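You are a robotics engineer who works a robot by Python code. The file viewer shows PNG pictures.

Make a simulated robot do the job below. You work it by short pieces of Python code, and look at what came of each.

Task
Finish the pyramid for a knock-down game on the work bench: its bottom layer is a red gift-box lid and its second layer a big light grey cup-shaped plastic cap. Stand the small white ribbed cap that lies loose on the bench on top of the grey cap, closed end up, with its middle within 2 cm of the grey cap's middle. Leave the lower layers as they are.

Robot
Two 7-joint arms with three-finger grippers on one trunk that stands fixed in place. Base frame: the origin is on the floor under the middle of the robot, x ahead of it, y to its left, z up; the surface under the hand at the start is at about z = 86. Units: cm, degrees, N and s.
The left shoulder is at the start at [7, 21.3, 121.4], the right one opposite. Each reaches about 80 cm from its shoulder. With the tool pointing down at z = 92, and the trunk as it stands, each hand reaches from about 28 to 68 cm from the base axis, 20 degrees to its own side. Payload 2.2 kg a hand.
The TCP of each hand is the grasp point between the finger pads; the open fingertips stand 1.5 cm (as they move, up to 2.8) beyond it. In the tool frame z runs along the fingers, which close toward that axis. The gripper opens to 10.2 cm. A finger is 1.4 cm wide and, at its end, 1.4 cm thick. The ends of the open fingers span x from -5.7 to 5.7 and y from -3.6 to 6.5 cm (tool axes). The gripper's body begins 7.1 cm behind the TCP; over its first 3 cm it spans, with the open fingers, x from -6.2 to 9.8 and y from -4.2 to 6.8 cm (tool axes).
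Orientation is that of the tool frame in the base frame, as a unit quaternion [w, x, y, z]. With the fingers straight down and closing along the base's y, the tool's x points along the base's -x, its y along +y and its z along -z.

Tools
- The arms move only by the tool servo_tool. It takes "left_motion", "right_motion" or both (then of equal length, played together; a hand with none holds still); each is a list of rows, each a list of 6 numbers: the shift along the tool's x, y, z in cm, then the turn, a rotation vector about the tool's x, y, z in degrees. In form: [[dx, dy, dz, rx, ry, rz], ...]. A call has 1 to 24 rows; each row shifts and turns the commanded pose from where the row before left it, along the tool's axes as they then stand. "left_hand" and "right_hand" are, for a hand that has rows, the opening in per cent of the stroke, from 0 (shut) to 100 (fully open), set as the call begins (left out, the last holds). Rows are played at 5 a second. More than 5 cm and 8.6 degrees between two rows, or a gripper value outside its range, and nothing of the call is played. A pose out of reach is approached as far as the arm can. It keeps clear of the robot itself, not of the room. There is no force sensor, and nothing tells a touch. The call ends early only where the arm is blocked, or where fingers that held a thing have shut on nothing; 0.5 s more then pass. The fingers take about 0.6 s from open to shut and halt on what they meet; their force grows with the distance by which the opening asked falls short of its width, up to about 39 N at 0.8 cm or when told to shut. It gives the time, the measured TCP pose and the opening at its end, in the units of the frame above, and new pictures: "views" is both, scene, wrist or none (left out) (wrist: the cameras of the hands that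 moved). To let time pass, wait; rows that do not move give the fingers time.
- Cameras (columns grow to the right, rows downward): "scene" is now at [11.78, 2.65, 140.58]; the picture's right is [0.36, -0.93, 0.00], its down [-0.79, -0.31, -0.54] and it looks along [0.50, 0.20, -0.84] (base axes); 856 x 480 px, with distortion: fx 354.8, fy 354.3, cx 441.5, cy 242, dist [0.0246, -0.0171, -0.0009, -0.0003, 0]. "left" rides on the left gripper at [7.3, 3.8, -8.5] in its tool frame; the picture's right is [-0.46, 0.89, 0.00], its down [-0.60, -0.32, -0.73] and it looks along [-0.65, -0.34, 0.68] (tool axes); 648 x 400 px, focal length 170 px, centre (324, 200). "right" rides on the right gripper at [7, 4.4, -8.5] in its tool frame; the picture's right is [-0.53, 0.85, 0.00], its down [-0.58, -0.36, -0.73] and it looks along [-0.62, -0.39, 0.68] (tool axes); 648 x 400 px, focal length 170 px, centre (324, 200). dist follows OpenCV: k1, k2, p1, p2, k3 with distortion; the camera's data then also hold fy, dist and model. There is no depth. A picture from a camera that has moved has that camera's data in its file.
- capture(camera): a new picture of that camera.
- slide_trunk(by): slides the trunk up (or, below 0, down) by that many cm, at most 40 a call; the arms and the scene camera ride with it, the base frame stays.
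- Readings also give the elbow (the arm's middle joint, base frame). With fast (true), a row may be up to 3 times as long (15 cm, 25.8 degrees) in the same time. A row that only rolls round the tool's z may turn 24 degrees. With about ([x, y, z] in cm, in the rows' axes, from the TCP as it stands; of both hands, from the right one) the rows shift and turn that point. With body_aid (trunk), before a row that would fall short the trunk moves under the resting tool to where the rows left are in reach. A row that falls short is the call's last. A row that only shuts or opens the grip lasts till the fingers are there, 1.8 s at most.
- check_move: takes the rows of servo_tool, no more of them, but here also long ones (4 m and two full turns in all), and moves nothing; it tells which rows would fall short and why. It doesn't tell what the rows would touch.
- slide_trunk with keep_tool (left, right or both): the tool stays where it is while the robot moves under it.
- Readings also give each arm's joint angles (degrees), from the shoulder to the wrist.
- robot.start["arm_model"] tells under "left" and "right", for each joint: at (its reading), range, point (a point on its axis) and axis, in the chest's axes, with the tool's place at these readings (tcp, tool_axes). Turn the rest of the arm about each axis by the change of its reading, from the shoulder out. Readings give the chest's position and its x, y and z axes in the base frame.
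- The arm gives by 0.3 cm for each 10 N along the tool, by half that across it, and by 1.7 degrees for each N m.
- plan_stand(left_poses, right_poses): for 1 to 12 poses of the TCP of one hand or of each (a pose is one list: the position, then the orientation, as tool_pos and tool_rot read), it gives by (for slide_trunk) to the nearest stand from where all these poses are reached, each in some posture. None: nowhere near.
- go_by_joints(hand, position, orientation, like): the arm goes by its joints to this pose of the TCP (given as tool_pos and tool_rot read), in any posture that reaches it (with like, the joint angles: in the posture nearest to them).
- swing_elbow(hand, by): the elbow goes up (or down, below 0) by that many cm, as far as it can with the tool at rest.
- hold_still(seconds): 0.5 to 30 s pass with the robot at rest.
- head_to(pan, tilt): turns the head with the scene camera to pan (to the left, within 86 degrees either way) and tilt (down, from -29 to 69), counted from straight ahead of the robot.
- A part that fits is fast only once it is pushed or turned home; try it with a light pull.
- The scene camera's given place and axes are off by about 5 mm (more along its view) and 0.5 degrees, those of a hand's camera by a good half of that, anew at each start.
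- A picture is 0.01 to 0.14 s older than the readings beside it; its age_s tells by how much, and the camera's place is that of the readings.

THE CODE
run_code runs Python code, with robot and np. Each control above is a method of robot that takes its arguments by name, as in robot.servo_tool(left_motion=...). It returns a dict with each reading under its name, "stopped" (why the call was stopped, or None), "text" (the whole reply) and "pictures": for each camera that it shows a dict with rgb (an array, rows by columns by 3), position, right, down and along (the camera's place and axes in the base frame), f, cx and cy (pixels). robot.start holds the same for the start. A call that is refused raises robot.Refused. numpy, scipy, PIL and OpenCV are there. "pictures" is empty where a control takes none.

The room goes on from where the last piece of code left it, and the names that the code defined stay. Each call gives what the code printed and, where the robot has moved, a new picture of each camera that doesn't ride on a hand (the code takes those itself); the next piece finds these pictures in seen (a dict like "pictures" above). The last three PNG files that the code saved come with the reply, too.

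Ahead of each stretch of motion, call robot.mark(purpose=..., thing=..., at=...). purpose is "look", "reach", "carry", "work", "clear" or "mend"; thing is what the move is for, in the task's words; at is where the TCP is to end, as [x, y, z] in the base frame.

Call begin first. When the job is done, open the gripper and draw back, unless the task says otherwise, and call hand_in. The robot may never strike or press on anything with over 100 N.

Request:
begin()

```text
The code runs in /workdir/runs/start0.
t: 0.0
left_tool_pos: [49.47, 29.0, 115.27]
left_tool_rot: [-0.001, 0.0, 1.0, 0.0]
left_width: 10.01
left_joint angles: [96.0, 50.3, -69.5, 88.3, 93.5, -115.2, 39.5]
left_elbow: [28.15, 42.65, 124.56]
right_tool_pos: [53.38, -16.73, 111.2]
right_tool_rot: [0.0, 0.001, 1.0, 0.0]
right_width: 9.94
right_joint angles: [93.6, 31.8, -73.9, 80.6, -89.9, 108.2, -130.7]
right_elbow: [33.85, -34.53, 123.96]
trunk travel left (down, up): [-75.1, 18.9]
chest position: [0.07, 0.02, 121.46]
chest axes: [[1.0, -0.0002, 0.0], [0.0002, 1.0, 0.0], [0.0, 0.0, 1.0]]
head pan, tilt: [21.3, 57.5]
at 0 s; pictures: scene
```

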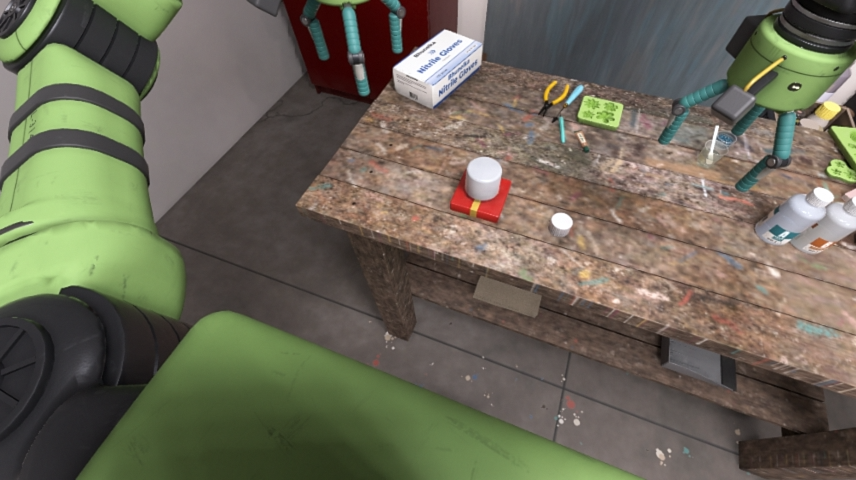

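```python
from PIL import Image
import cv2
print(robot.start.keys())
P={}
for c in ['scene','left','right']:
    r=robot.capture(camera=c)
    p=r['pictures'][c]; P[c]=p
    print(c,{k:v for k,v in p.items() if k!='rgb'})
im=Image.fromarray(P['scene']['rgb'])
im.crop((430,135,610,255)).resize((1260,840),Image.BICUBIC).save('s.png')
Image.fromarray(P['left']['rgb']).resize((1296,800),Image.BICUBIC).save('l.png')
Image.fromarray(P['right']['rgb']).resize((1296,800),Image.BICUBIC).save('r.png')
print(robot.start['arm_model'])
```

```text
dict_keys(['stopped', 'text', 't', 'left_tool_pos', 'left_tool_rot', 'left_width', 'left_joint angles', 'left_elbow', 'right_tool_pos', 'right_tool_rot', 'right_width', 'right_joint angles', 'right_elbow', 'trunk travel left (down, up)', 'chest position', 'chest axes', 'head pan, tilt', 'pictures', 'arm_model'])
scene {'position': array([ 11.78,   2.65, 140.58]), 'right': array([ 0.3637, -0.9315,  0.    ]), 'down': array([-0.7861, -0.3069, -0.5366]), 'along': array([ 0.4998,  0.1951, -0.8438]), 'f': 354.8, 'cx': 441.5, 'cy': 242.0, 'fy': 354.3, 'dist': array([ 0.0246, -0.0171, -0.0009, -0.0003,  0.    ]), 'model': 'radial', 'age_s': 0.013}
left {'position': array([ 41.98,  32.74, 123.75]), 'right': array([ 0.4643,  0.8857, -0.0017]), 'down': array([ 0.6053, -0.3159,  0.7306]), 'along': array([ 0.6466, -0.3402, -0.6828]), 'f': 170.5, 'cx': 324.0, 'cy': 200.0, 'age_s': 0.027}
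right {'position': array([ 46.49, -12.44, 119.63]), 'right': array([ 5.358e-01,  8.444e-01, -6.000e-04]), 'down': array([ 0.5766, -0.3654,  0.7308]), 'along': array([ 0.6168, -0.3918, -0.6826]), 'f': 170.5, 'cx': 324.0, 'cy': 200.0, 'age_s': 0.03}
{'left': {'at': [96.02, 50.28, -69.53, 88.3, 93.51, -115.17, 39.54], 'range': [[-66.0, 170.0], [-23.0, 147.0], [-147.0, 147.0], [2.0, 144.0], [-164.0, 164.0], [-115.0, 115.0], [-172.0, 172.0]], 'point': [[7.0, 14.62, 0.0], [7.0, 21.33, 0.0], [12.75, 28.29, 0.61], [28.12, 42.81, 3.24], [36.11, 39.94, 7.18], [49.34, 29.04, 15.23], [49.33, 29.04, 9.73]], 'axis': [[0.0, -1.0, 0.0], [-0.1049, 0.0, 0.9945], [-0.6355, -0.7692, -0.067], [0.3658, -0.2235, -0.9034], [-0.6985, 0.5756, -0.4252], [-0.6363, -0.7714, 0.001], [0.0007, 0.0008, 1.0]], 'slides': [False, False, False, False, False, False, False], 'tcp': [49.32, 29.03, -6.12], 'tool_axes': [[-1.0, -0.0005, 0.0007], [-0.0005, 1.0, -0.0008], [-0.0007, -0.0008, -1.0]]}, 'right': {'at': [93.63, 31.81, -73.93, 80.56, -89.85, 108.24, -130.74], 'range': [[-66.0, 170.0], [-23.0, 147.0], [-147.0, 147.0], [2.0, 144.0], [-164.0, 164.0], [-115.0, 115.0], [-172.0, 172.0]], 'point': [[7.0, -14.62, 0.0], [7.0, -21.33, 0.0], [14.67, -26.1, 0.49], [33.98, -34.88, 2.51], [41.68, -30.35, 5.3], [53.43, -16.73, 11.23], [53.43, -16.73, 5.73]], 'axis': [[0.0, -1.0, 0.0], [0.0632, 0.0, -0.998], [0.8481, -0.527, 0.0537], [-0.2064, -0.2352, 0.9498], [0.6204, 0.7192, 0.3129], [-0.7572, 0.6532, 0.0], [0.0, 0.0, -1.0]], 'slides': [False, False, False, False, False, False, False], 'tcp': [53.43, -16.73, -10.12], 'tool_axes': [[-1.0, 0.0007, 0.0], [0.0007, 1.0, 0.0], [0.0, 0.0, -1.0]]}}
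at 0 s; pictures: s.png, l.png, r.png
```

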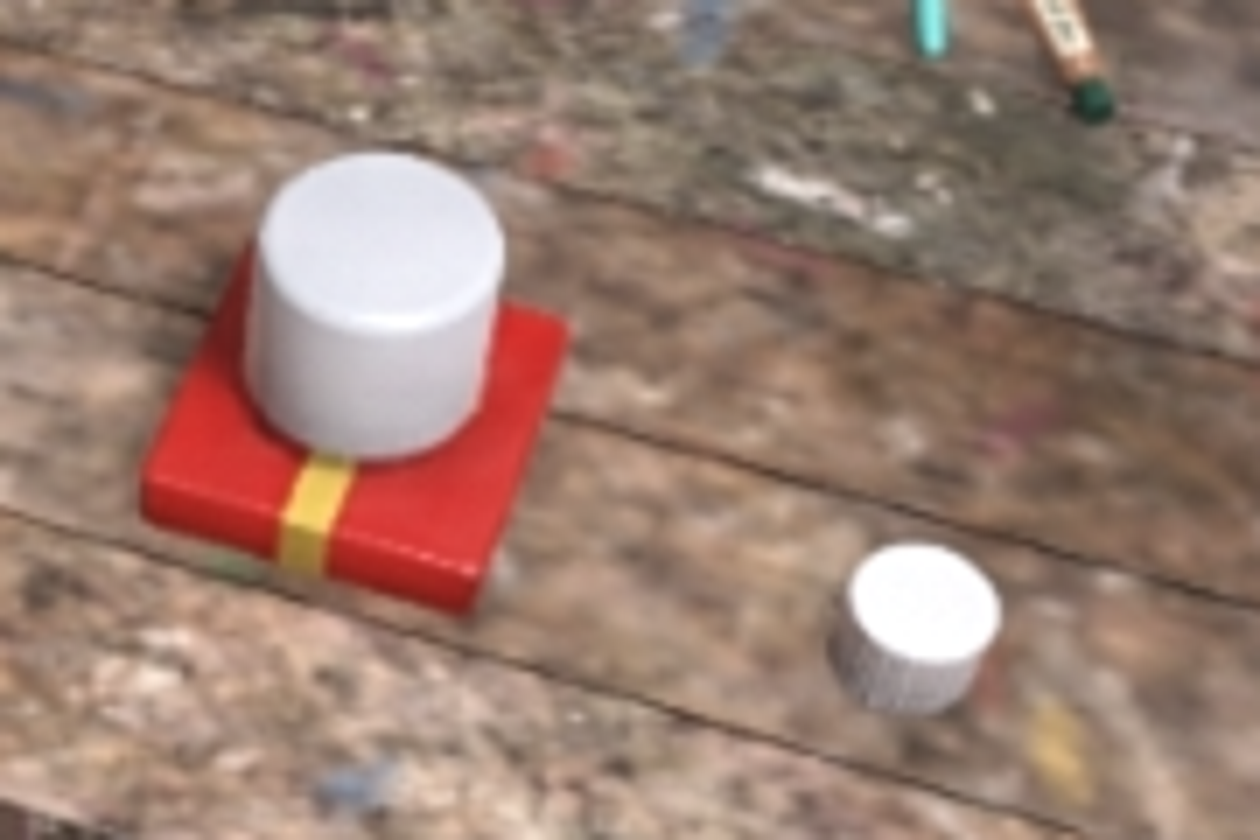

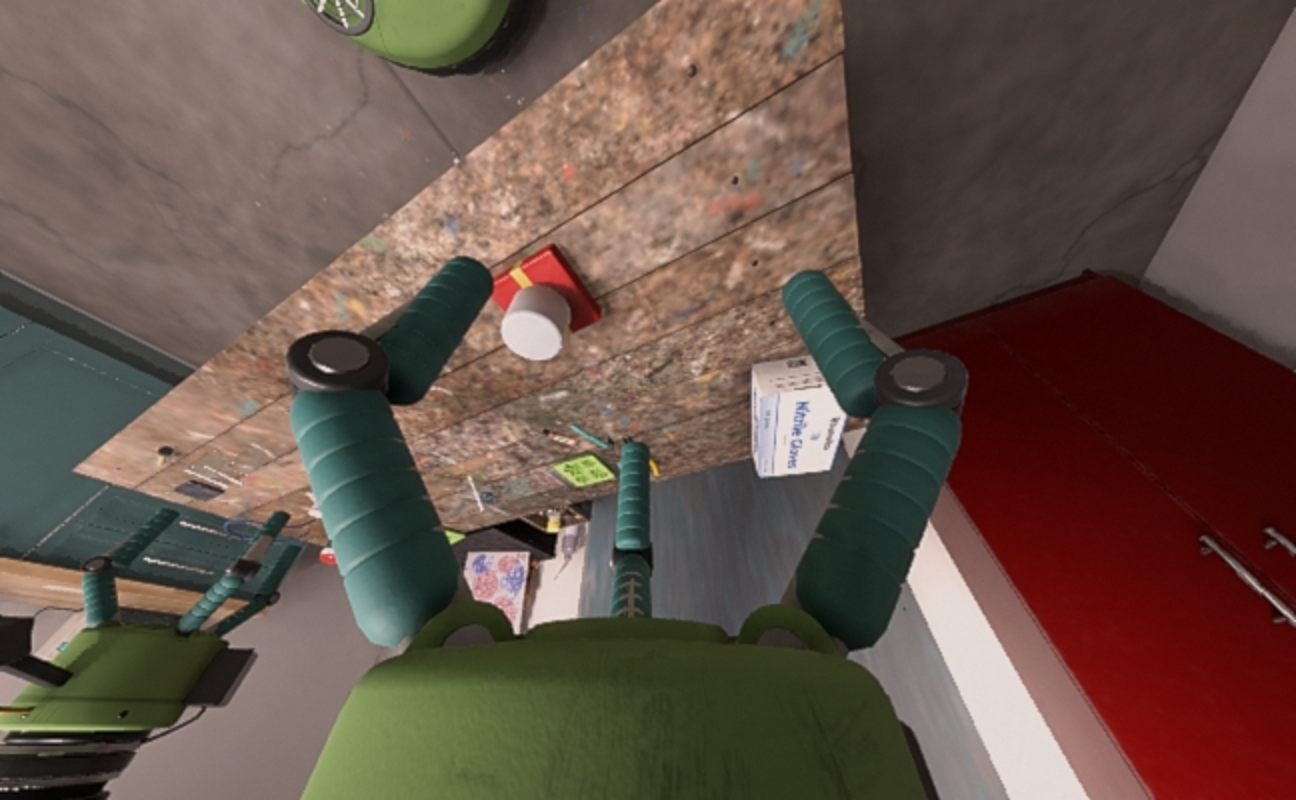

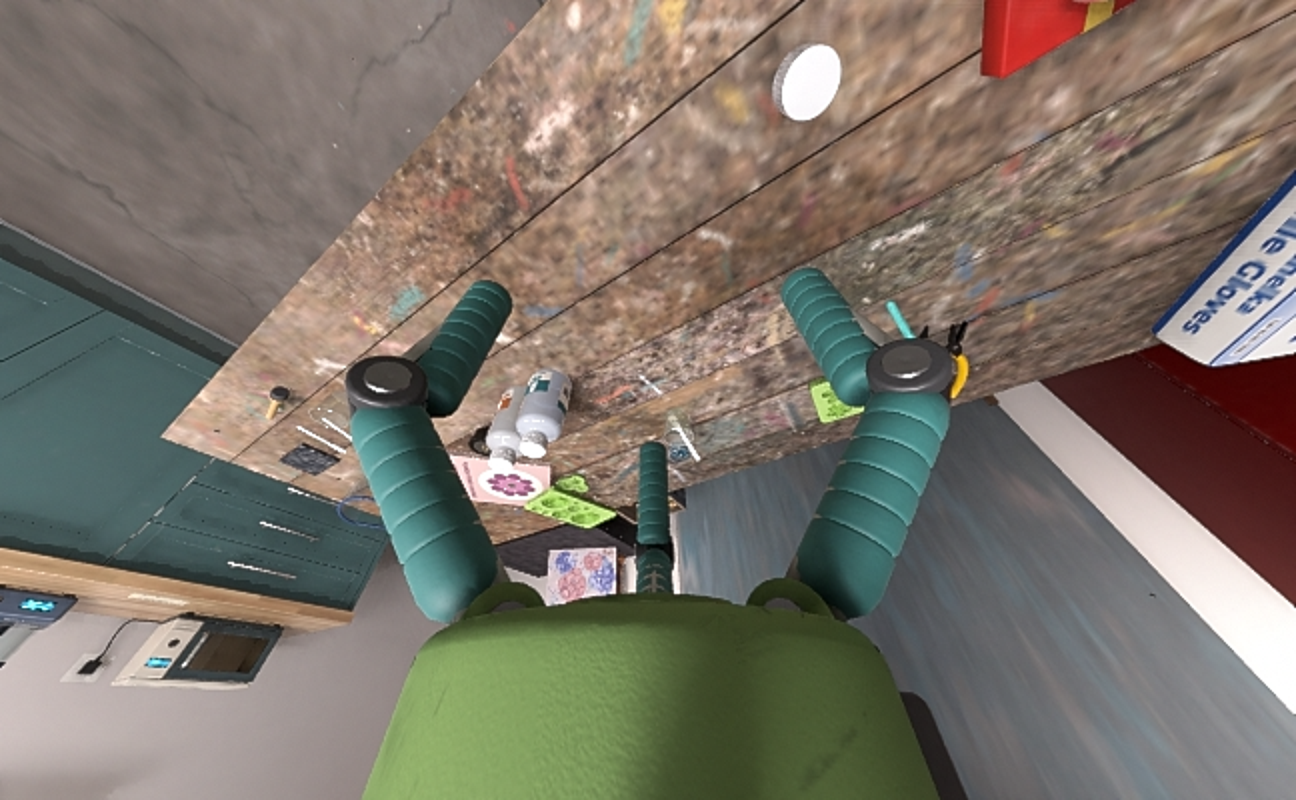

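```python
def ray(p,u,v):
    if 'dist' in p:
        K=np.array([[p['f'],0,p['cx']],[0,p['fy'],p['cy']],[0,0,1]])
        x,y=cv2.undistortPoints(np.array([[[u,v]]],float),K,np.array(p['dist']))[0,0]
    else:
        x=(u-p['cx'])/p['f'];y=(v-p['cy'])/p['f']
    d=p['along']+x*p['right']+y*p['down']
    return np.array(p['position']),d/np.linalg.norm(d)
def proj(p,X):
    X=np.atleast_2d(X)-p['position']
    c=np.stack([X@p['right'],X@p['down'],X@p['along']],1)
    if 'dist' in p:
        K=np.array([[p['f'],0,p['cx']],[0,p['fy'],p['cy']],[0,0,1]])
        return cv2.projectPoints(c,np.zeros(3),np.zeros(3),K,np.array(p['dist']))[0][:,0]
    return np.stack([p['cx']+p['f']*c[:,0]/c[:,2],p['cy']+p['f']*c[:,1]/c[:,2]],1)
def atz(p,u,v,z):
    o,d=ray(p,u,v);return o+d*(z-o[2])/d[2]
def tri(rs):
    A=np.zeros((3,3));b=np.zeros(3)
    for o,d in rs:
        M=np.eye(3)-np.outer(d,d);A+=M;b+=M@o
    X=np.linalg.solve(A,b)
    return X,[round(float(np.linalg.norm(np.cross(X-o,d))),2) for o,d in rs]
S=lambda x,y:(430+x/7-.5,135+y/7-.5)
H=lambda x,y:(x/2-.5,y/2-.5)
print('white top',tri([ray(P['scene'],*S(924,602)),ray(P['right'],*H(811,82))]))
print('grey top',tri([ray(P['scene'],*S(381,240)),ray(P['left'],*H(532,334))]))
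print('red corner far right',tri([ray(P['scene'],*S(570,320)),ray(P['right'],*H(1001,78))]))
print('red corner near left',tri([ray(P['scene'],*S(142,476)),ray(P['left'],*H(549,248))]))
print('table corner',tri([ray(P['scene'],583.5,135),ray(P['left'],*H(574,442))]))
for z in [86,87,88,89,90]:
    print(z,atz(P['scene'],*S(924,602),z),atz(P['right'],*H(811,82),z),np.linalg.norm(atz(P['scene'],*S(848,595),z)-atz(P['scene'],*S(1001,610),z)),atz(P['scene'],*S(903,660),z))
Image.fromarray(P['right']['rgb']).crop((370,5,440,75)).resize((840,840),Image.BICUBIC).save('r.png')
Image.fromarray(P['left']['rgb']).crop((230,110,310,190)).resize((880,880),Image.BICUBIC).save('l.png')
```

```text
white top (array([54.26100863, -4.11170845, 88.71662718]), [0.44, 0.44])
grey top (array([55.31823196, 11.96553066, 94.76763689]), [0.42, 0.42])
red corner far right (array([61.32413428,  7.12620986, 87.59976564]), [0.36, 0.36])
red corner near left (array([50.63157034, 16.55306855, 88.81385722]), [0.47, 0.47])
table corner (array([81.63590204, -3.94703923, 86.0037595 ]), [0.33, 0.33])
86 [56.85025802 -4.11956236 86.        ] [54.6590353  -3.79763654 86.        ] 4.055741059759498 [54.7502509  -3.97419048 86.        ]
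87 [56.02449294 -3.99553227 87.        ] [54.41612613 -4.05462029 87.        ] 3.9814328688514817 [53.96296159 -3.85282385 87.        ]
88 [55.19872786 -3.87150218 88.        ] [54.17321696 -4.31160403 88.        ] 3.907124677943466 [53.17567227 -3.73145723 88.        ]
89 [54.37296279 -3.74747209 89.        ] [53.9303078  -4.56858778 89.        ] 3.8328164870354478 [52.38838295 -3.6100906  89.        ]
90 [53.54719771 -3.623442   90.        ] [53.68739863 -4.82557153 90.        ] 3.7585082961274336 [51.60109364 -3.48872397 90.        ]
at 0 s; pictures: r.png, l.png
```

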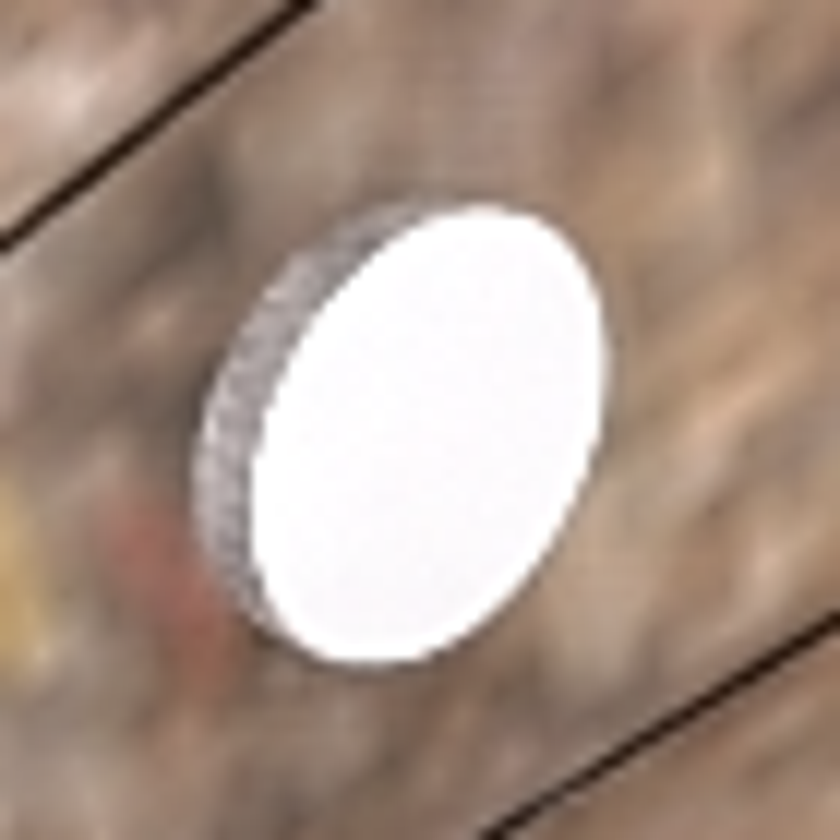

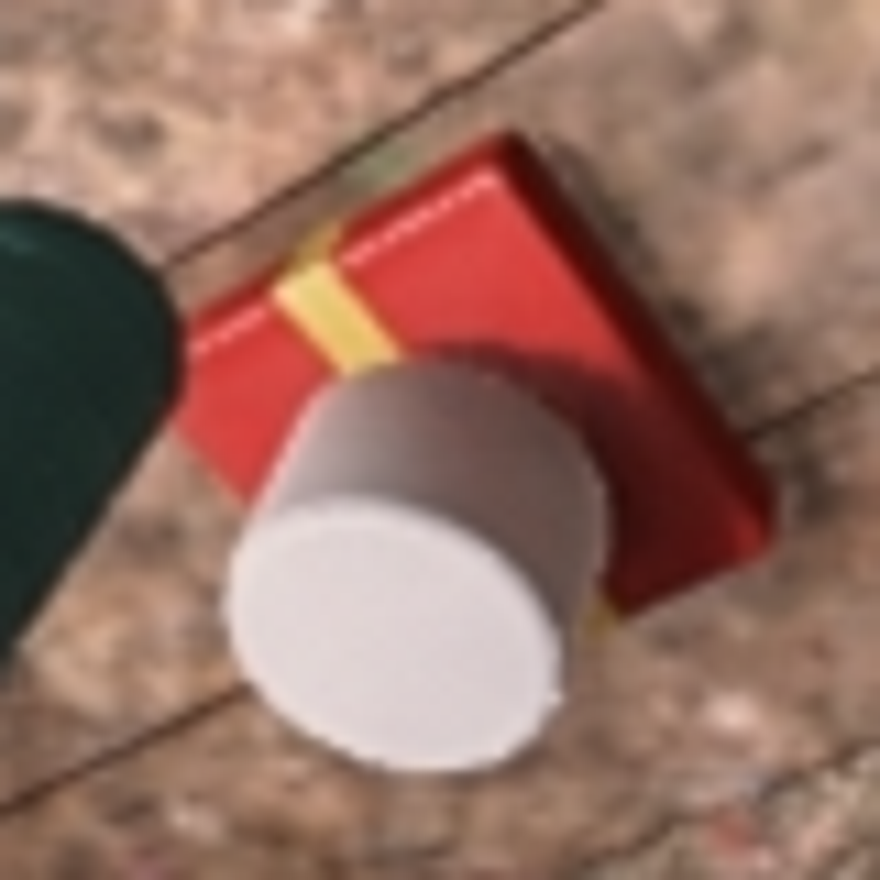

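```python
from scipy.spatial.transform import Rotation as R
from scipy.optimize import least_squares
def circ(c,r,z,n=180):
    t=np.linspace(0,2*np.pi,n,endpoint=False)
    return np.stack([c[0]+r*np.cos(t),c[1]+r*np.sin(t),np.full(n,z)],1)
def overlay(p,box,sc,curves,name):
    im=np.array(Image.fromarray(p['rgb']).crop(box).resize(((box[2]-box[0])*sc,(box[3]-box[1])*sc),Image.BICUBIC))
    for C in curves:
        for u,v in proj(p,C):
            cv2.circle(im,(int((u+.5-box[0])*sc),int((v+.5-box[1])*sc)),1,(0,255,0),-1)
    Image.fromarray(im).save(name)
w=atz(P['scene'],*S(924,602),88.7); g=atz(P['scene'],*S(381,240),94.7)
overlay(P['scene'],(430,135,610,255),7,[circ(w,1.9,88.7,60),circ(w,1.9,86,60),circ(g,3.05,94.7,80),circ(g,3.2,88.3,80)],'s.png')
def Rq(q): return R.from_quat([q[1],q[2],q[3],q[0]])
def rows_from(p0,R0,pts,Rs=None):
    rows=[];p=np.array(p0,float);Rc=R0
    for i,q in enumerate(pts):
        Rn=Rc if Rs is None else Rs[i]
        rows.append([float(x) for x in list(Rc.inv().apply(np.array(q)-p))+list((Rc.inv()*Rn).as_rotvec(degrees=True))])
        p=np.array(q,float);Rc=Rn
    return rows
st=robot.start
p0=np.array(st['right_tool_pos']);R0=Rq(st['right_tool_rot'])
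print(robot.check_move(right_motion=rows_from(p0,R0,[[54.1,-4.3,97],[54.1,-4.3,89.2],[54.1,-4.3,101],[55.3,12,101],[55.3,12,98],[55.3,12,108],[53,-10,111]]))['text'])
Image.fromarray(P['scene']['rgb']).crop((640,0,856,216)).resize((1080,1080),Image.BICUBIC).save('g.png')
```

```text
right hand would fall short: row 4, 5, 6 (row 4: joint 2 at its end (1 is at the shoulder); short by 0.9 cm and 0.0 degrees; another posture of the arm reaches the last pose; with body_aid the robot looks for a place from which the rows are in reach)
at 0 s; pictures: scene, s.png, g.png
```

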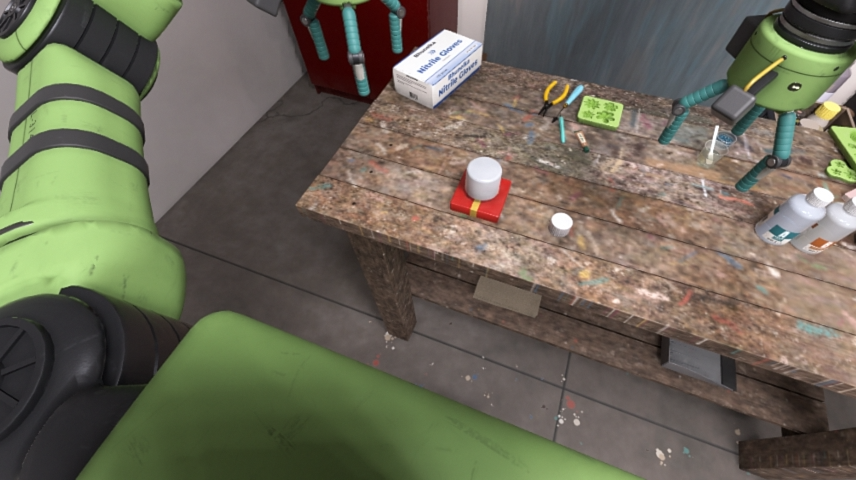

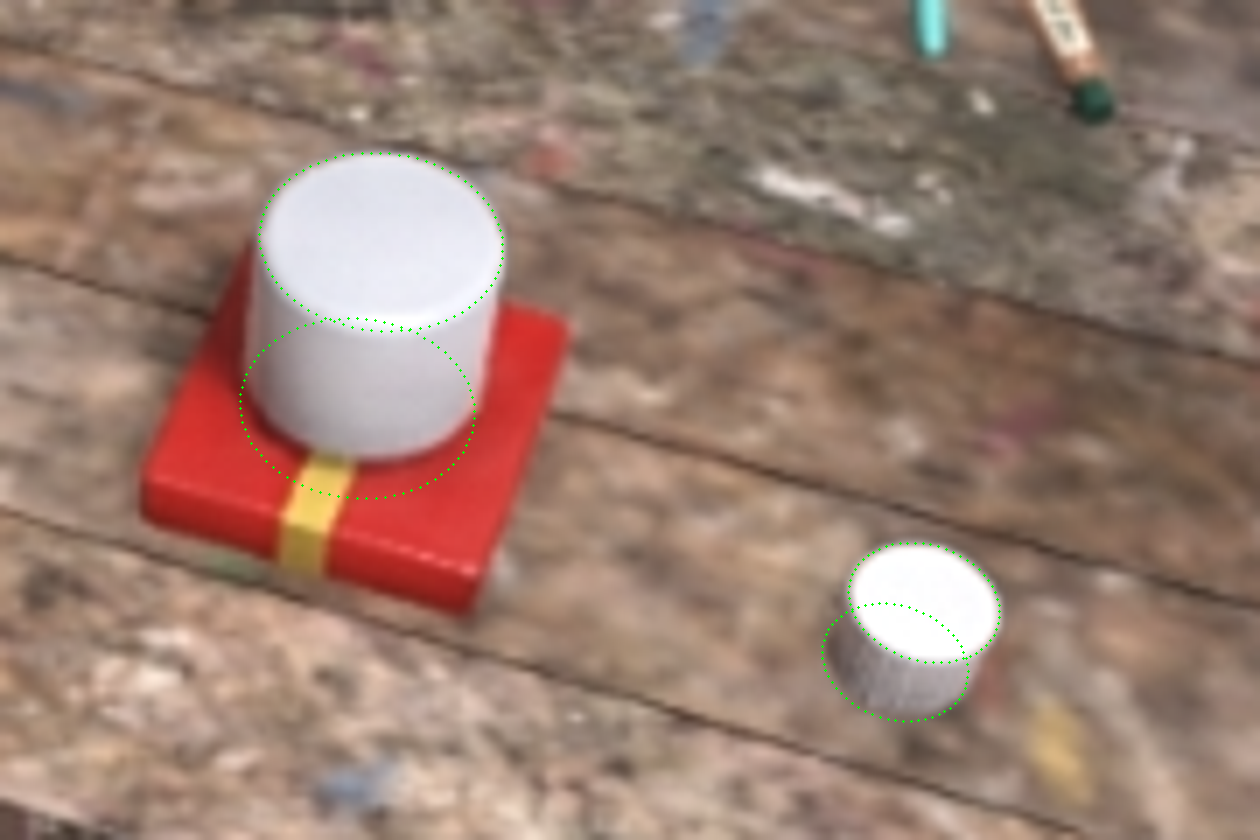

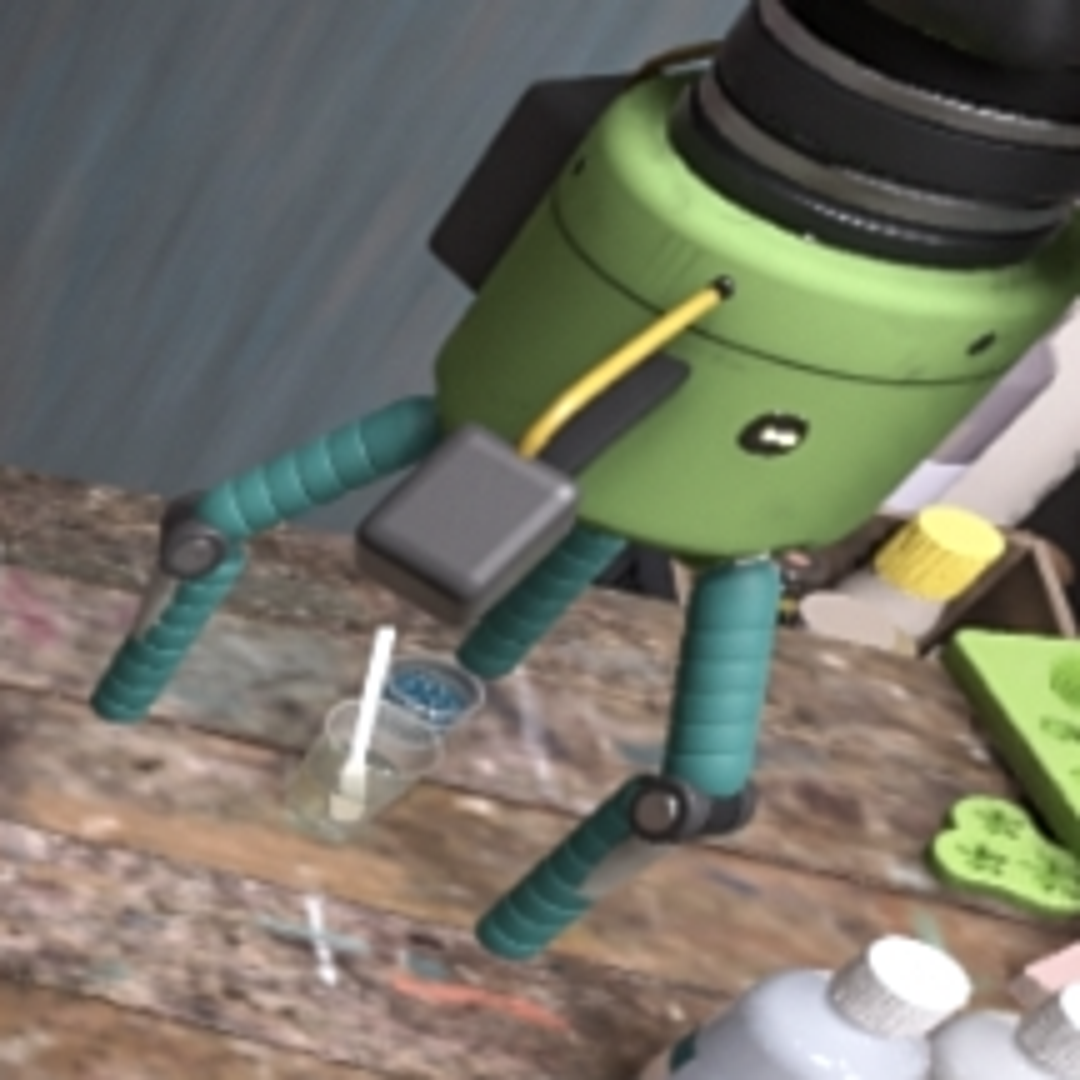

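```python
pl=np.array(st['left_tool_pos']);RL=Rq(st['left_tool_rot'])
print(robot.check_move(left_motion=rows_from(pl,RL,[[54.1,-4.3,103],[54.1,-4.3,89.2],[54.1,-4.3,101],[55.3,12,101],[55.3,12,97],[55.3,12,108]]))['text'])
q=[0,0,1,0]
poses=[[54.1,-4.3,89.2]+q,[55.3,12,101]+q,[55.3,12,97]+q,[55.3,12,104]+q]
print(robot.plan_stand(right_poses=poses)['text'])
print(robot.plan_stand(left_poses=poses)['text'])
for z in [97,99,101]:
  print(z,robot.check_move(right_motion=rows_from(p0,R0,[[54.1,-4.3,97],[54.1,-4.3,89.2],[54.1,-4.3,z],[55.3,12,z]]))['text'])
AM=st['arm_model']
def fk(side,qs,chest=np.array(st['chest position'])):
    m=AM[side];Rr=R.identity();t=np.zeros(3);pts=[]
    for i in range(7):
        p=np.array(m['point'][i]);a=np.array(m['axis'][i])
        pts.append(Rr.apply(p)+t+chest)
        Ri=R.from_rotvec(a/np.linalg.norm(a)*np.radians(qs[i]-m['at'][i]))
        t=t+Rr.apply(p-Ri.apply(p));Rr=Rr*Ri
    return Rr.apply(m['tcp'])+t+chest,Rr*R.from_matrix(np.array(m['tool_axes']).T),np.array(pts)
def ik(side,p,Rt,q0,chest=np.array(st['chest position'])):
    rg=np.array(AM[side]['range']);q0=np.clip(q0,rg[:,0]+.01,rg[:,1]-.01)
    def f(q):
        a,b,_=fk(side,q,chest)
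        return np.r_[a-p,(b.inv()*Rt).as_rotvec()*30,(q-q0)*.001]
    s=least_squares(f,q0,bounds=(rg[:,0],rg[:,1]));return s.x,np.linalg.norm(s.fun[:6])
np.set_printoptions(precision=2,suppress=True)
for side in ['right','left']:
  for dz in [0,-5,-10]:
    for p in poses[:3]:
        print(side,dz,p[:3],ik(side,np.array(p[:3]),Rq(q),np.array(AM[side]['at']),np.array(st['chest position'])+[0,0,dz]))
```

```text
every row is in reach
by: None
by: 0.0
97 right hand would fall short: row 4 (row 4: joint 2 at its end (1 is at the shoulder); short by 1.0 cm and 0.0 degrees; no clear posture reaches the last pose from here; it does with the tool turned by [11.0, -11.0, 0.0] degrees about the base axes; with body_aid the robot looks for a place from which the rows are in reach)
99 right hand would fall short: row 4 (row 4: joint 2 at its end (1 is at the shoulder); short by 0.9 cm and 0.0 degrees; no clear posture reaches the last pose from here; it does with the tool turned by [11.0, -11.0, 0.0] degrees about the base axes; with body_aid the robot looks for a place from which the rows are in reach)
101 right hand would fall short: row 4 (row 4: joint 2 at its end (1 is at the shoulder); short by 0.9 cm and 0.0 degrees; no clear posture reaches the last pose from here; it does with the tool turned by [11.0, -11.0, 0.0] degrees about the base axes; with body_aid the robot looks for a place from which the rows are in reach)
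right 0 [54.1, -4.3, 89.2] (array([  73.92,   13.27,  -84.73,   68.53, -105.12,   85.67, -124.88]), np.float64(0.00010282736970238826))
right 0 [55.3, 12, 101] (array([  91.03,  -23.  ,  -89.9 ,   24.04,  -89.41,   90.13, -132.95]), np.float64(0.5643194519616975))
right 0 [55.3, 12, 97] (array([  86.28,  -23.  ,  -89.92,   23.92,  -92.87,   86.81, -133.01]), np.float64(0.6211040689592233))
right -5 [54.1, -4.3, 89.2] (array([  78.41,   14.37,  -82.6 ,   71.85, -102.06,   90.71, -123.31]), np.float64(7.899785265613564e-05))
right -5 [55.3, 12, 101] (array([  96.97,  -23.  ,  -89.9 ,   23.58,  -85.11,   93.97, -133.2 ]), np.float64(0.7807443526696634))
right -5 [55.3, 12, 97] (array([  92.23,  -23.  ,  -89.89,   24.  ,  -88.54,   90.93, -132.97]), np.float64(0.5820398300424432))
right -10 [54.1, -4.3, 89.2] (array([  83.07,   14.66,  -80.43,   73.17,  -98.71,   95.48, -122.46]), np.float64(6.615150683558734e-05))
right -10 [55.3, 12, 101] (array([ 102.8 ,  -23.  ,  -89.92,   22.48,  -81.03,   97.53, -133.81]), np.float64(1.3182398679779106))
right -10 [55.3, 12, 97] (array([  98.15,  -23.  ,  -89.9 ,   23.41,  -84.27,   94.71, -133.3 ]), np.float64(0.8624622073540535))
left 0 [54.1, -4.3, 89.2] (array([ 74.42,  -3.2 , -84.69,  51.93,  73.95, -85.22,  55.08]), np.float64(0.0003720804308645518))
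left 0 [55.3, 12, 101] (array([ 83.52,  24.84, -77.52,  76.46,  81.93, -98.05,  50.41]), np.float64(9.577680462187695e-05))
left 0 [55.3, 12, 97] (array([ 79.66,  24.86, -78.95,  76.13,  79.27, -94.14,  49.97]), np.float64(0.00010161333403022368))
left -5 [54.1, -4.3, 89.2] (array([ 79.08,  -1.76, -82.67,  56.12,  76.68, -90.19,  57.16]), np.float64(0.0003063955258228116))
left -5 [55.3, 12, 101] (array([  88.55,   24.11,  -75.83,   75.2 ,   85.15, -102.77,   50.37]), np.float64(0.00010027933458270355))
left -5 [55.3, 12, 97] (array([ 84.51,  24.75, -77.17,  76.36,  82.59, -99.01,  50.46]), np.float64(9.55160648658113e-05))
left -10 [54.1, -4.3, 89.2] (array([ 83.97,  -1.34, -80.65,  57.74,  79.8 , -94.74,  58.15]), np.float64(0.00028422840266052073))
left -10 [55.3, 12, 101] (array([  93.79,   22.6 ,  -74.34,   71.99,   88.02, -107.36,   49.57]), np.float64(0.0001224488336595961))
left -10 [55.3, 12, 97] (array([  89.58,   23.87,  -75.51,   74.71,   85.76, -103.7 ,   50.28]), np.float64(0.00010312224986211602))
at 0 s; pictures: scene
```

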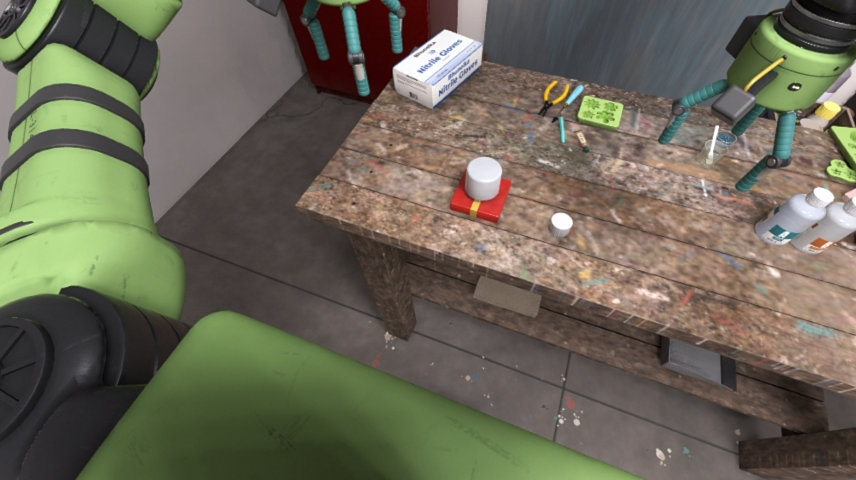

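```python
def bez(ctrl,n):
    from math import comb
    C=np.array(ctrl,float);k=len(C)-1
    t=np.linspace(0,1,400)
    B=sum(comb(k,i)*((1-t)**(k-i)*t**i)[:,None]*C[i] for i in range(k+1))
    s=np.r_[0,np.cumsum(np.linalg.norm(np.diff(B,axis=0),axis=1))]
    u=np.arange(1,n+1)/n;u=(3*u**2-2*u**3)*s[-1]
    return np.stack([np.interp(u,s,B[:,j]) for j in range(3)],1)
RD=Rq([0,0,1,0])
tgt=[54.1,-4.3,95]
n=15
ptsL=bez([pl,[54.1,-4.3,110],tgt],n)
ptsR=np.vstack([bez([p0,p0+[0,-8,0]],8)]+[p0+[0,-8,0]]*7)
rl=rows_from(pl,RL,ptsL,[RD]*n);rr=rows_from(p0,R0,ptsR)
print(ptsL,max(np.linalg.norm(np.array(rl)[:,:3],axis=1)))
c=robot.check_move(left_motion=rl,right_motion=rr)['text'];print(c)
if c.startswith('every row'):
    robot.mark(purpose='reach',thing='small white ribbed cap',at=tgt)
    r=robot.servo_tool(left_motion=rl,right_motion=rr,left_hand=68,views='both')
    print(r['text']);P1=r['pictures']
    Image.fromarray(P1['left']['rgb']).resize((1296,800),Image.BICUBIC).save('l.png')
    Image.fromarray(P1['scene']['rgb']).crop((430,100,670,260)).resize((1200,800),Image.BICUBIC).save('s.png')
```

```text
[[ 49.54  28.47 115.19]
 [ 49.75  26.99 114.94]
 [ 50.07  24.7  114.52]
 [ 50.48  21.76 113.92]
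 [ 50.95  18.33 113.12]
 [ 51.48  14.58 112.07]
 [ 52.02  10.68 110.74]
 [ 52.55   6.82 109.09]
 [ 53.05   3.23 107.07]
 [ 53.48   0.15 104.67]
 [ 53.8   -2.15 101.99]
 [ 53.99  -3.54  99.32]
 [ 54.08  -4.14  97.05]
 [ 54.1   -4.29  95.54]
 [ 54.1   -4.3   95.  ]] 4.230375658730463
every row is in reach
t: 3.6
left_tool_pos: [54.01, -4.28, 94.87]
left_tool_rot: [-0.001, 0.0, 1.0, 0.0]
left_width: 6.69
left_joint angles: [86.1, -1.3, -94.1, 56.8, 89.0, -84.5, 58.3]
left_elbow: [36.95, 17.85, 118.72]
right_tool_pos: [53.43, -24.61, 111.3]
right_tool_rot: [0.0, 0.001, 1.0, 0.0]
right_width: 9.94
right_joint angles: [98.4, 42.5, -81.6, 81.0, -86.0, 104.8, -140.5]
right_elbow: [30.82, -39.81, 125.14]
left joints allow a turn about the tool's z of: [230.0, -110.0]
right joints allow a turn about the tool's z of: [310.0, -30.0]
trunk travel left (down, up): [-75.1, 18.9]
chest position: [0.0, 0.12, 121.23]
chest axes: [[1.0, 0.0, 0.0001], [0.0, 1.0, 0.0], [-0.0001, 0.0, 1.0]]
head pan, tilt: [21.3, 57.5]
at 4 s; pictures: scene, l.png, s.png
```

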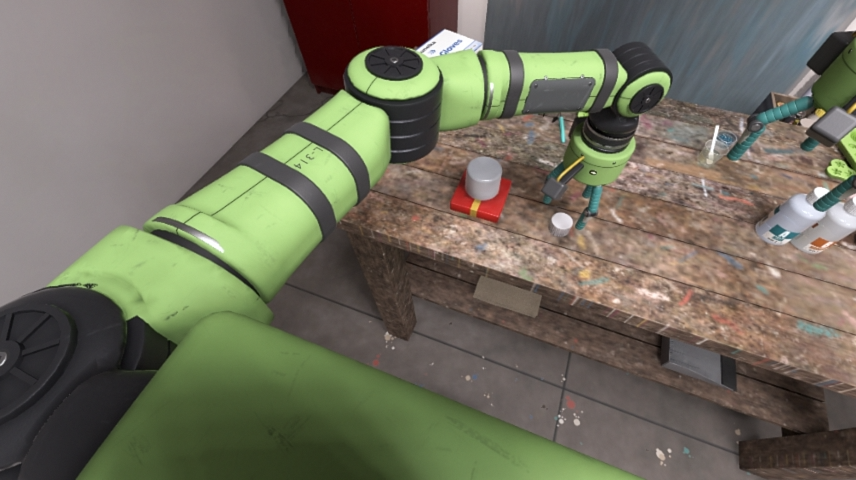

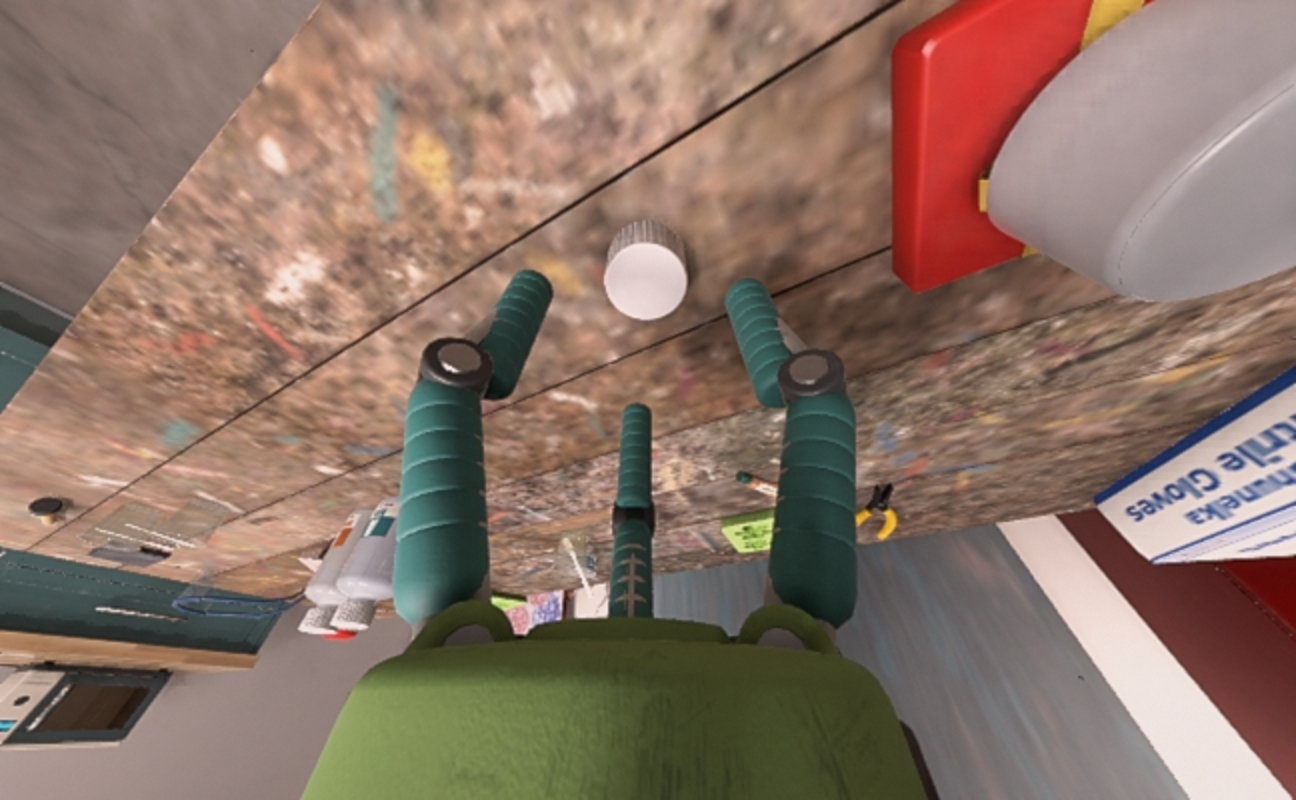

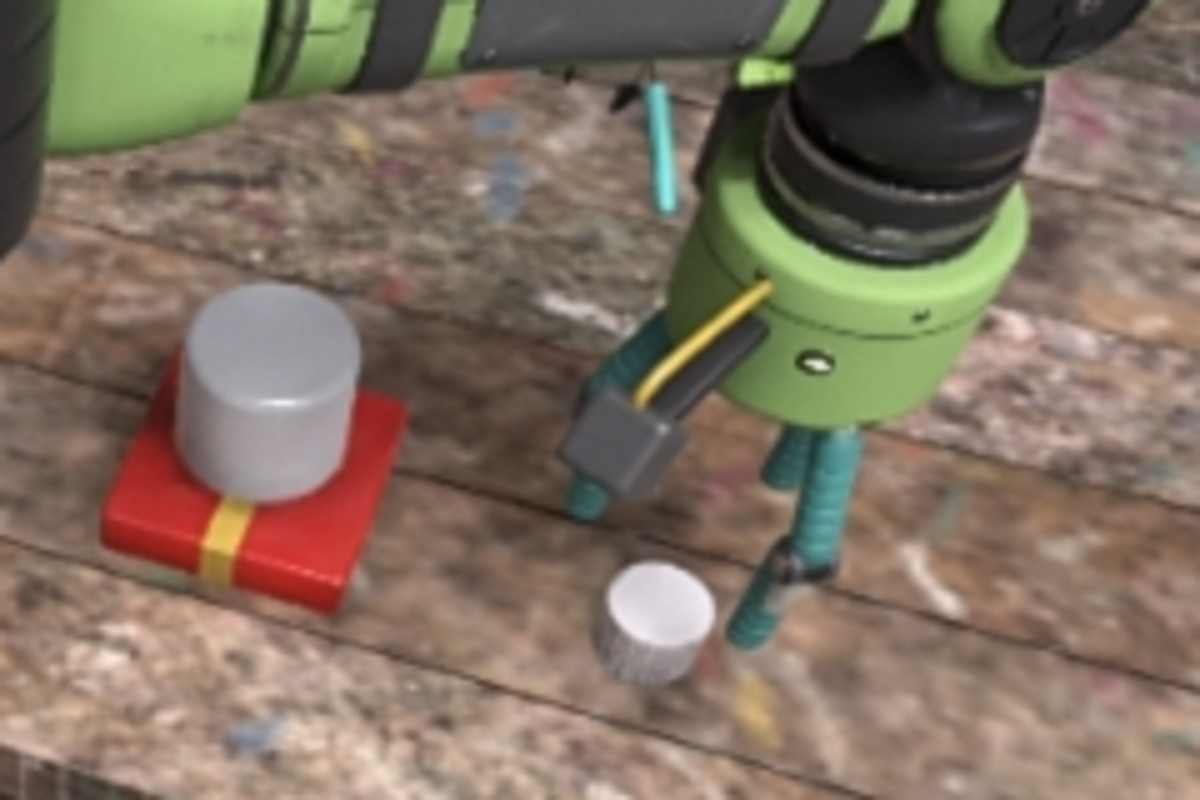

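```python
P1['left']=robot.capture(camera='left')['pictures']['left']
print({k:v for k,v in P1['left'].items() if k!='rgb'})
Image.fromarray(P1['left']['rgb']).crop((288,100,358,170)).resize((980,980),Image.BICUBIC).save('l.png')
def ortho(p,z,x0=42,x1=74,y0=-18,y1=22,res=0.05):
    xs=np.arange(x1,x0,-res);ys=np.arange(y1,y0,-res)
    X,Y=np.meshgrid(xs,ys,indexing='ij')
    uv=proj(p,np.stack([X.ravel(),Y.ravel(),np.full(X.size,z)],1)).astype(np.float32)
    return cv2.remap(p['rgb'],uv[:,0].reshape(X.shape),uv[:,1].reshape(X.shape),cv2.INTER_CUBIC)
Image.fromarray(np.vstack([np.hstack([ortho(P['left'],86),ortho(P1['left'],86)]),np.hstack([ortho(P['right'],86),ortho(P['scene'],86)])])).save('o.png')
```

```text
{'position': array([ 46.75,  -0.55, 103.44]), 'right': array([ 0.47,  0.88, -0.  ]), 'down': array([ 0.6 , -0.32,  0.73]), 'along': array([ 0.65, -0.34, -0.68]), 'f': 170.5, 'cx': 324.0, 'cy': 200.0, 'age_s': 0.025}
at 4 s; pictures: l.png, o.png
```

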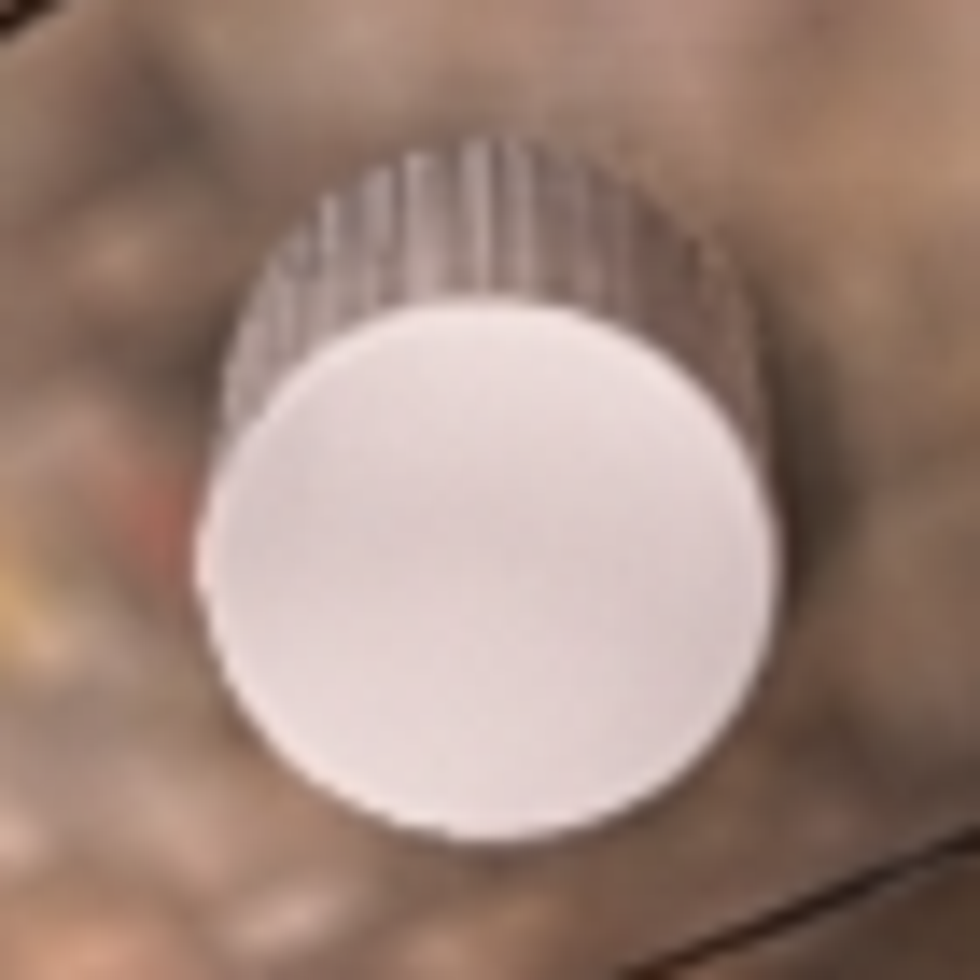

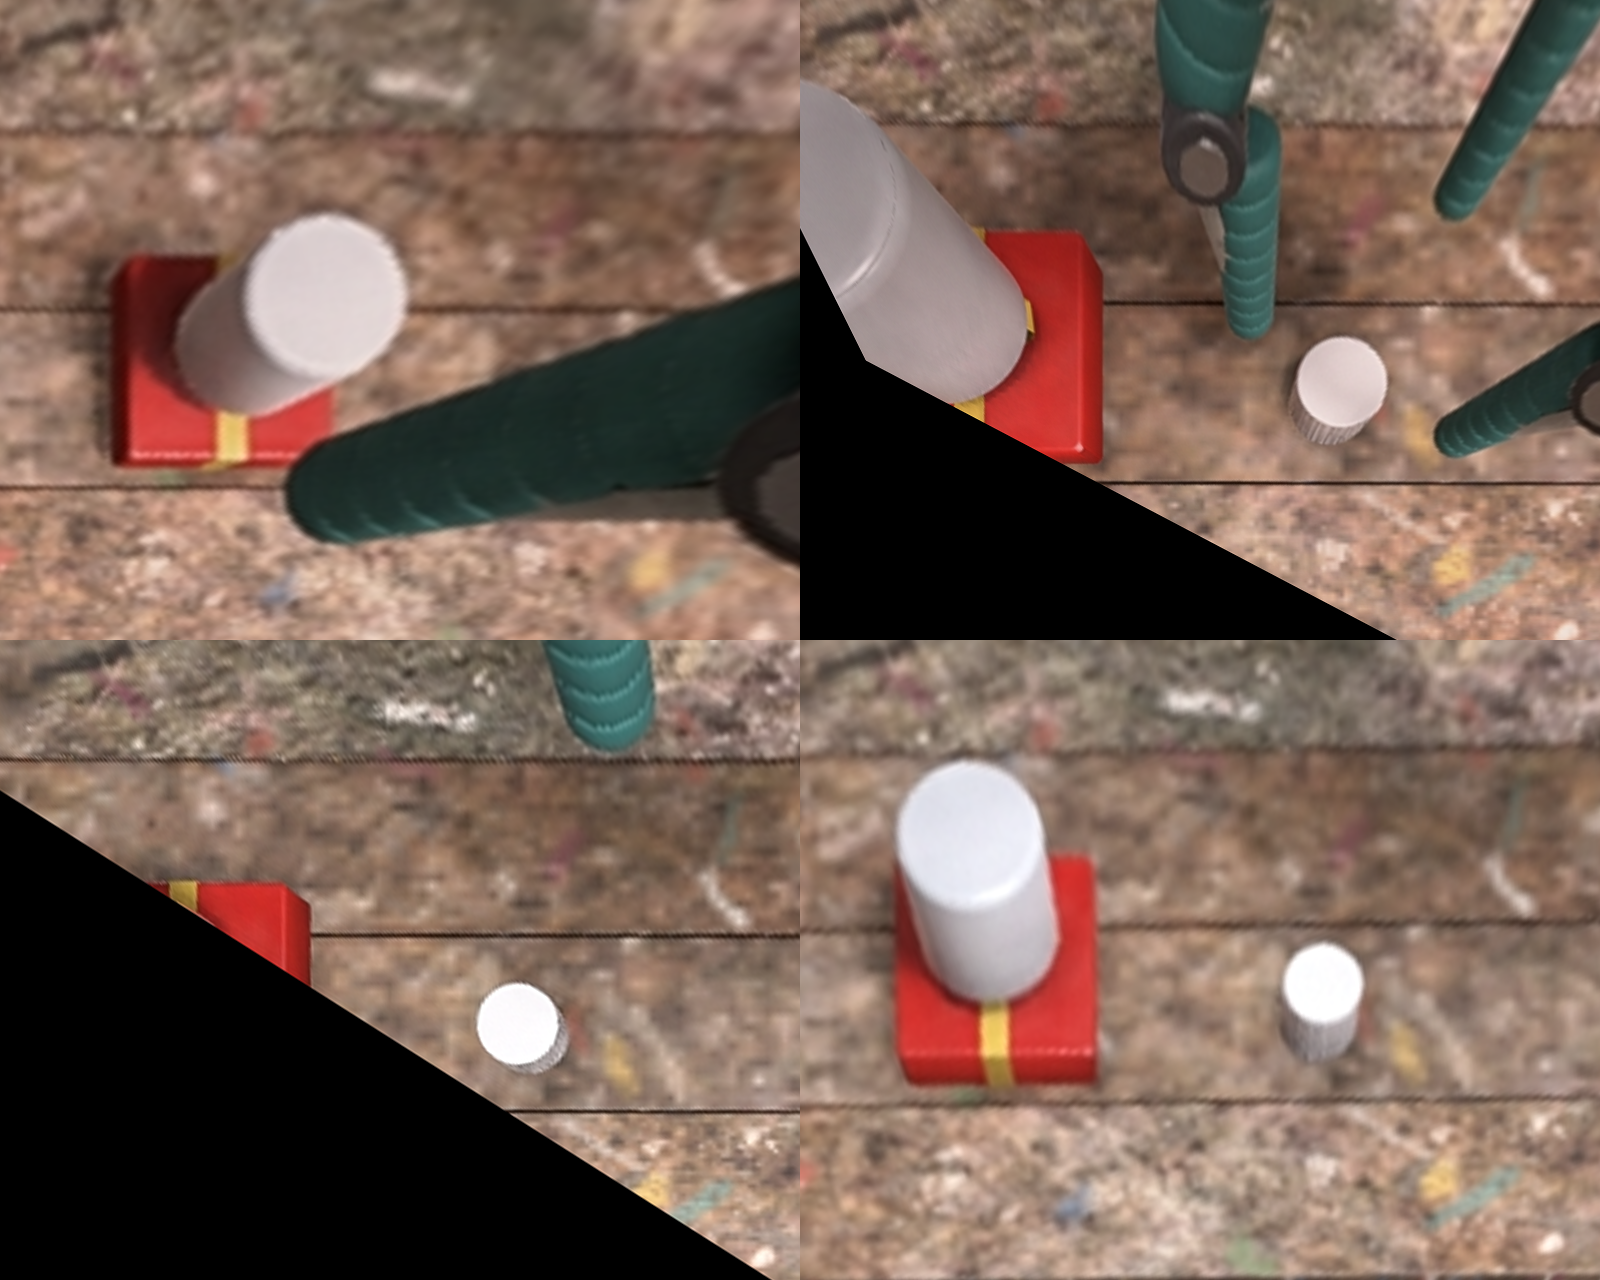

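```python
V=[P1['left'],P['left'],P['right'],P['scene']];ci=[0,0,1,2]
O=[cv2.GaussianBlur(ortho(p,86),(0,0),2.5) for p in V]
def o2w(c,r): return np.array([74-r*.05,22-c*.05,86])
obs=[]
for r_ in range(60,590,40):
  for c_ in range(60,750,40):
    T=O[0][r_-30:r_+31,c_-30:c_+31]
    if T.min()<12: continue
    o=[(0,proj(V[0],o2w(c_,r_))[0])]
    for k in [1,2,3]:
        M=cv2.matchTemplate(O[k][r_-55:r_+56,c_-55:c_+56],T,cv2.TM_CCOEFF_NORMED)
        _,mx,_,l=cv2.minMaxLoc(M)
        if mx>.85 and 0<l[0]<50 and 0<l[1]<50 and abs(T[...,0].mean()/T[...,1].mean()-1.2)<.18: o.append((k,proj(V[k],o2w(c_+l[0]-25,r_+l[1]-25))[0]))
    if len(o)>1: obs.append(o)
print(len(obs),[sum(any(k==j for k,_ in o) for o in obs) for j in range(4)])
def adj(p,d):
    B=np.array([p['right'],p['down'],p['along']]).T
    B2=B@R.from_rotvec(np.radians(d[3:6])).as_matrix()
    q=dict(p);q['position']=p['position']+B@d[:3];q['right'],q['down'],q['along']=B2.T;return q
def f(x):
    W=[adj(V[k],x[6*ci[k]:6*ci[k]+6]) for k in range(4)]
    res=[]
    for o in obs:
        X=atz(W[0],*o[0][1],x[18])
        for k,uv in o[1:]: res+=list((proj(W[k],X)[0]-uv)/.7)
    return np.r_[res,x[:12]/.25,x[12:18]/.45,(x[18]-86)/.5]
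s=least_squares(f,np.r_[np.zeros(18),86],loss='soft_l1');xb=s.x
print(xb[:18].reshape(3,6),xb[18],np.median(abs(s.fun)))
W=[adj(V[k],xb[6*ci[k]:6*ci[k]+6]) for k in range(4)]
# top-face centres read from the z=86 orthophotos
def oray(k,c,r): return ray(W[k],*proj(V[k],o2w(c,r))[0])
print('white',tri([oray(0,542,381),oray(2,518,384),oray(3,523,343)]))
print('grey',tri([oray(1,326,295),ray(W[3],*S(381,240))]))
L=lambda x,y:(288+x/14-.5,100+y/14-.5)
for z in [88.2,88.4,88.6]:
    a,b=atz(W[0],*L(488,298),z),atz(W[0],*L(492,842),z)
    print(z,a,b,(a+b)/2,np.linalg.norm(a-b),atz(W[0],*L(490,135),xb[18]))
```

```text
87 [87, 44, 57, 63]
[[ 0.24 -0.03  0.63 -0.35  0.01 -0.2 ]
 [-0.08  0.1  -0.16 -0.02  0.18 -0.14]
 [-0.06  0.44 -1.09 -0.12  0.08  0.42]] 85.8309449165215 0.14986825854269423
white (array([54.2 , -4.43, 88.38]), [0.02, 0.04, 0.02])
grey (array([56.11, 11.58, 94.06]), [0.01, 0.01])
88.2 [52.57 -3.55 88.2 ] [56.01 -5.35 88.2 ] [54.29 -4.45 88.2 ] 3.884526378600857 [52.48 -3.52 85.83]
88.4 [52.5  -3.51 88.4 ] [55.89 -5.29 88.4 ] [54.2 -4.4 88.4] 3.832004443872329 [52.48 -3.52 85.83]
88.6 [52.43 -3.47 88.6 ] [55.78 -5.22 88.6 ] [54.1  -4.35 88.6 ] 3.7794825091438087 [52.48 -3.52 85.83]
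at 4 s; pictures: none, as the robot has not moved
```

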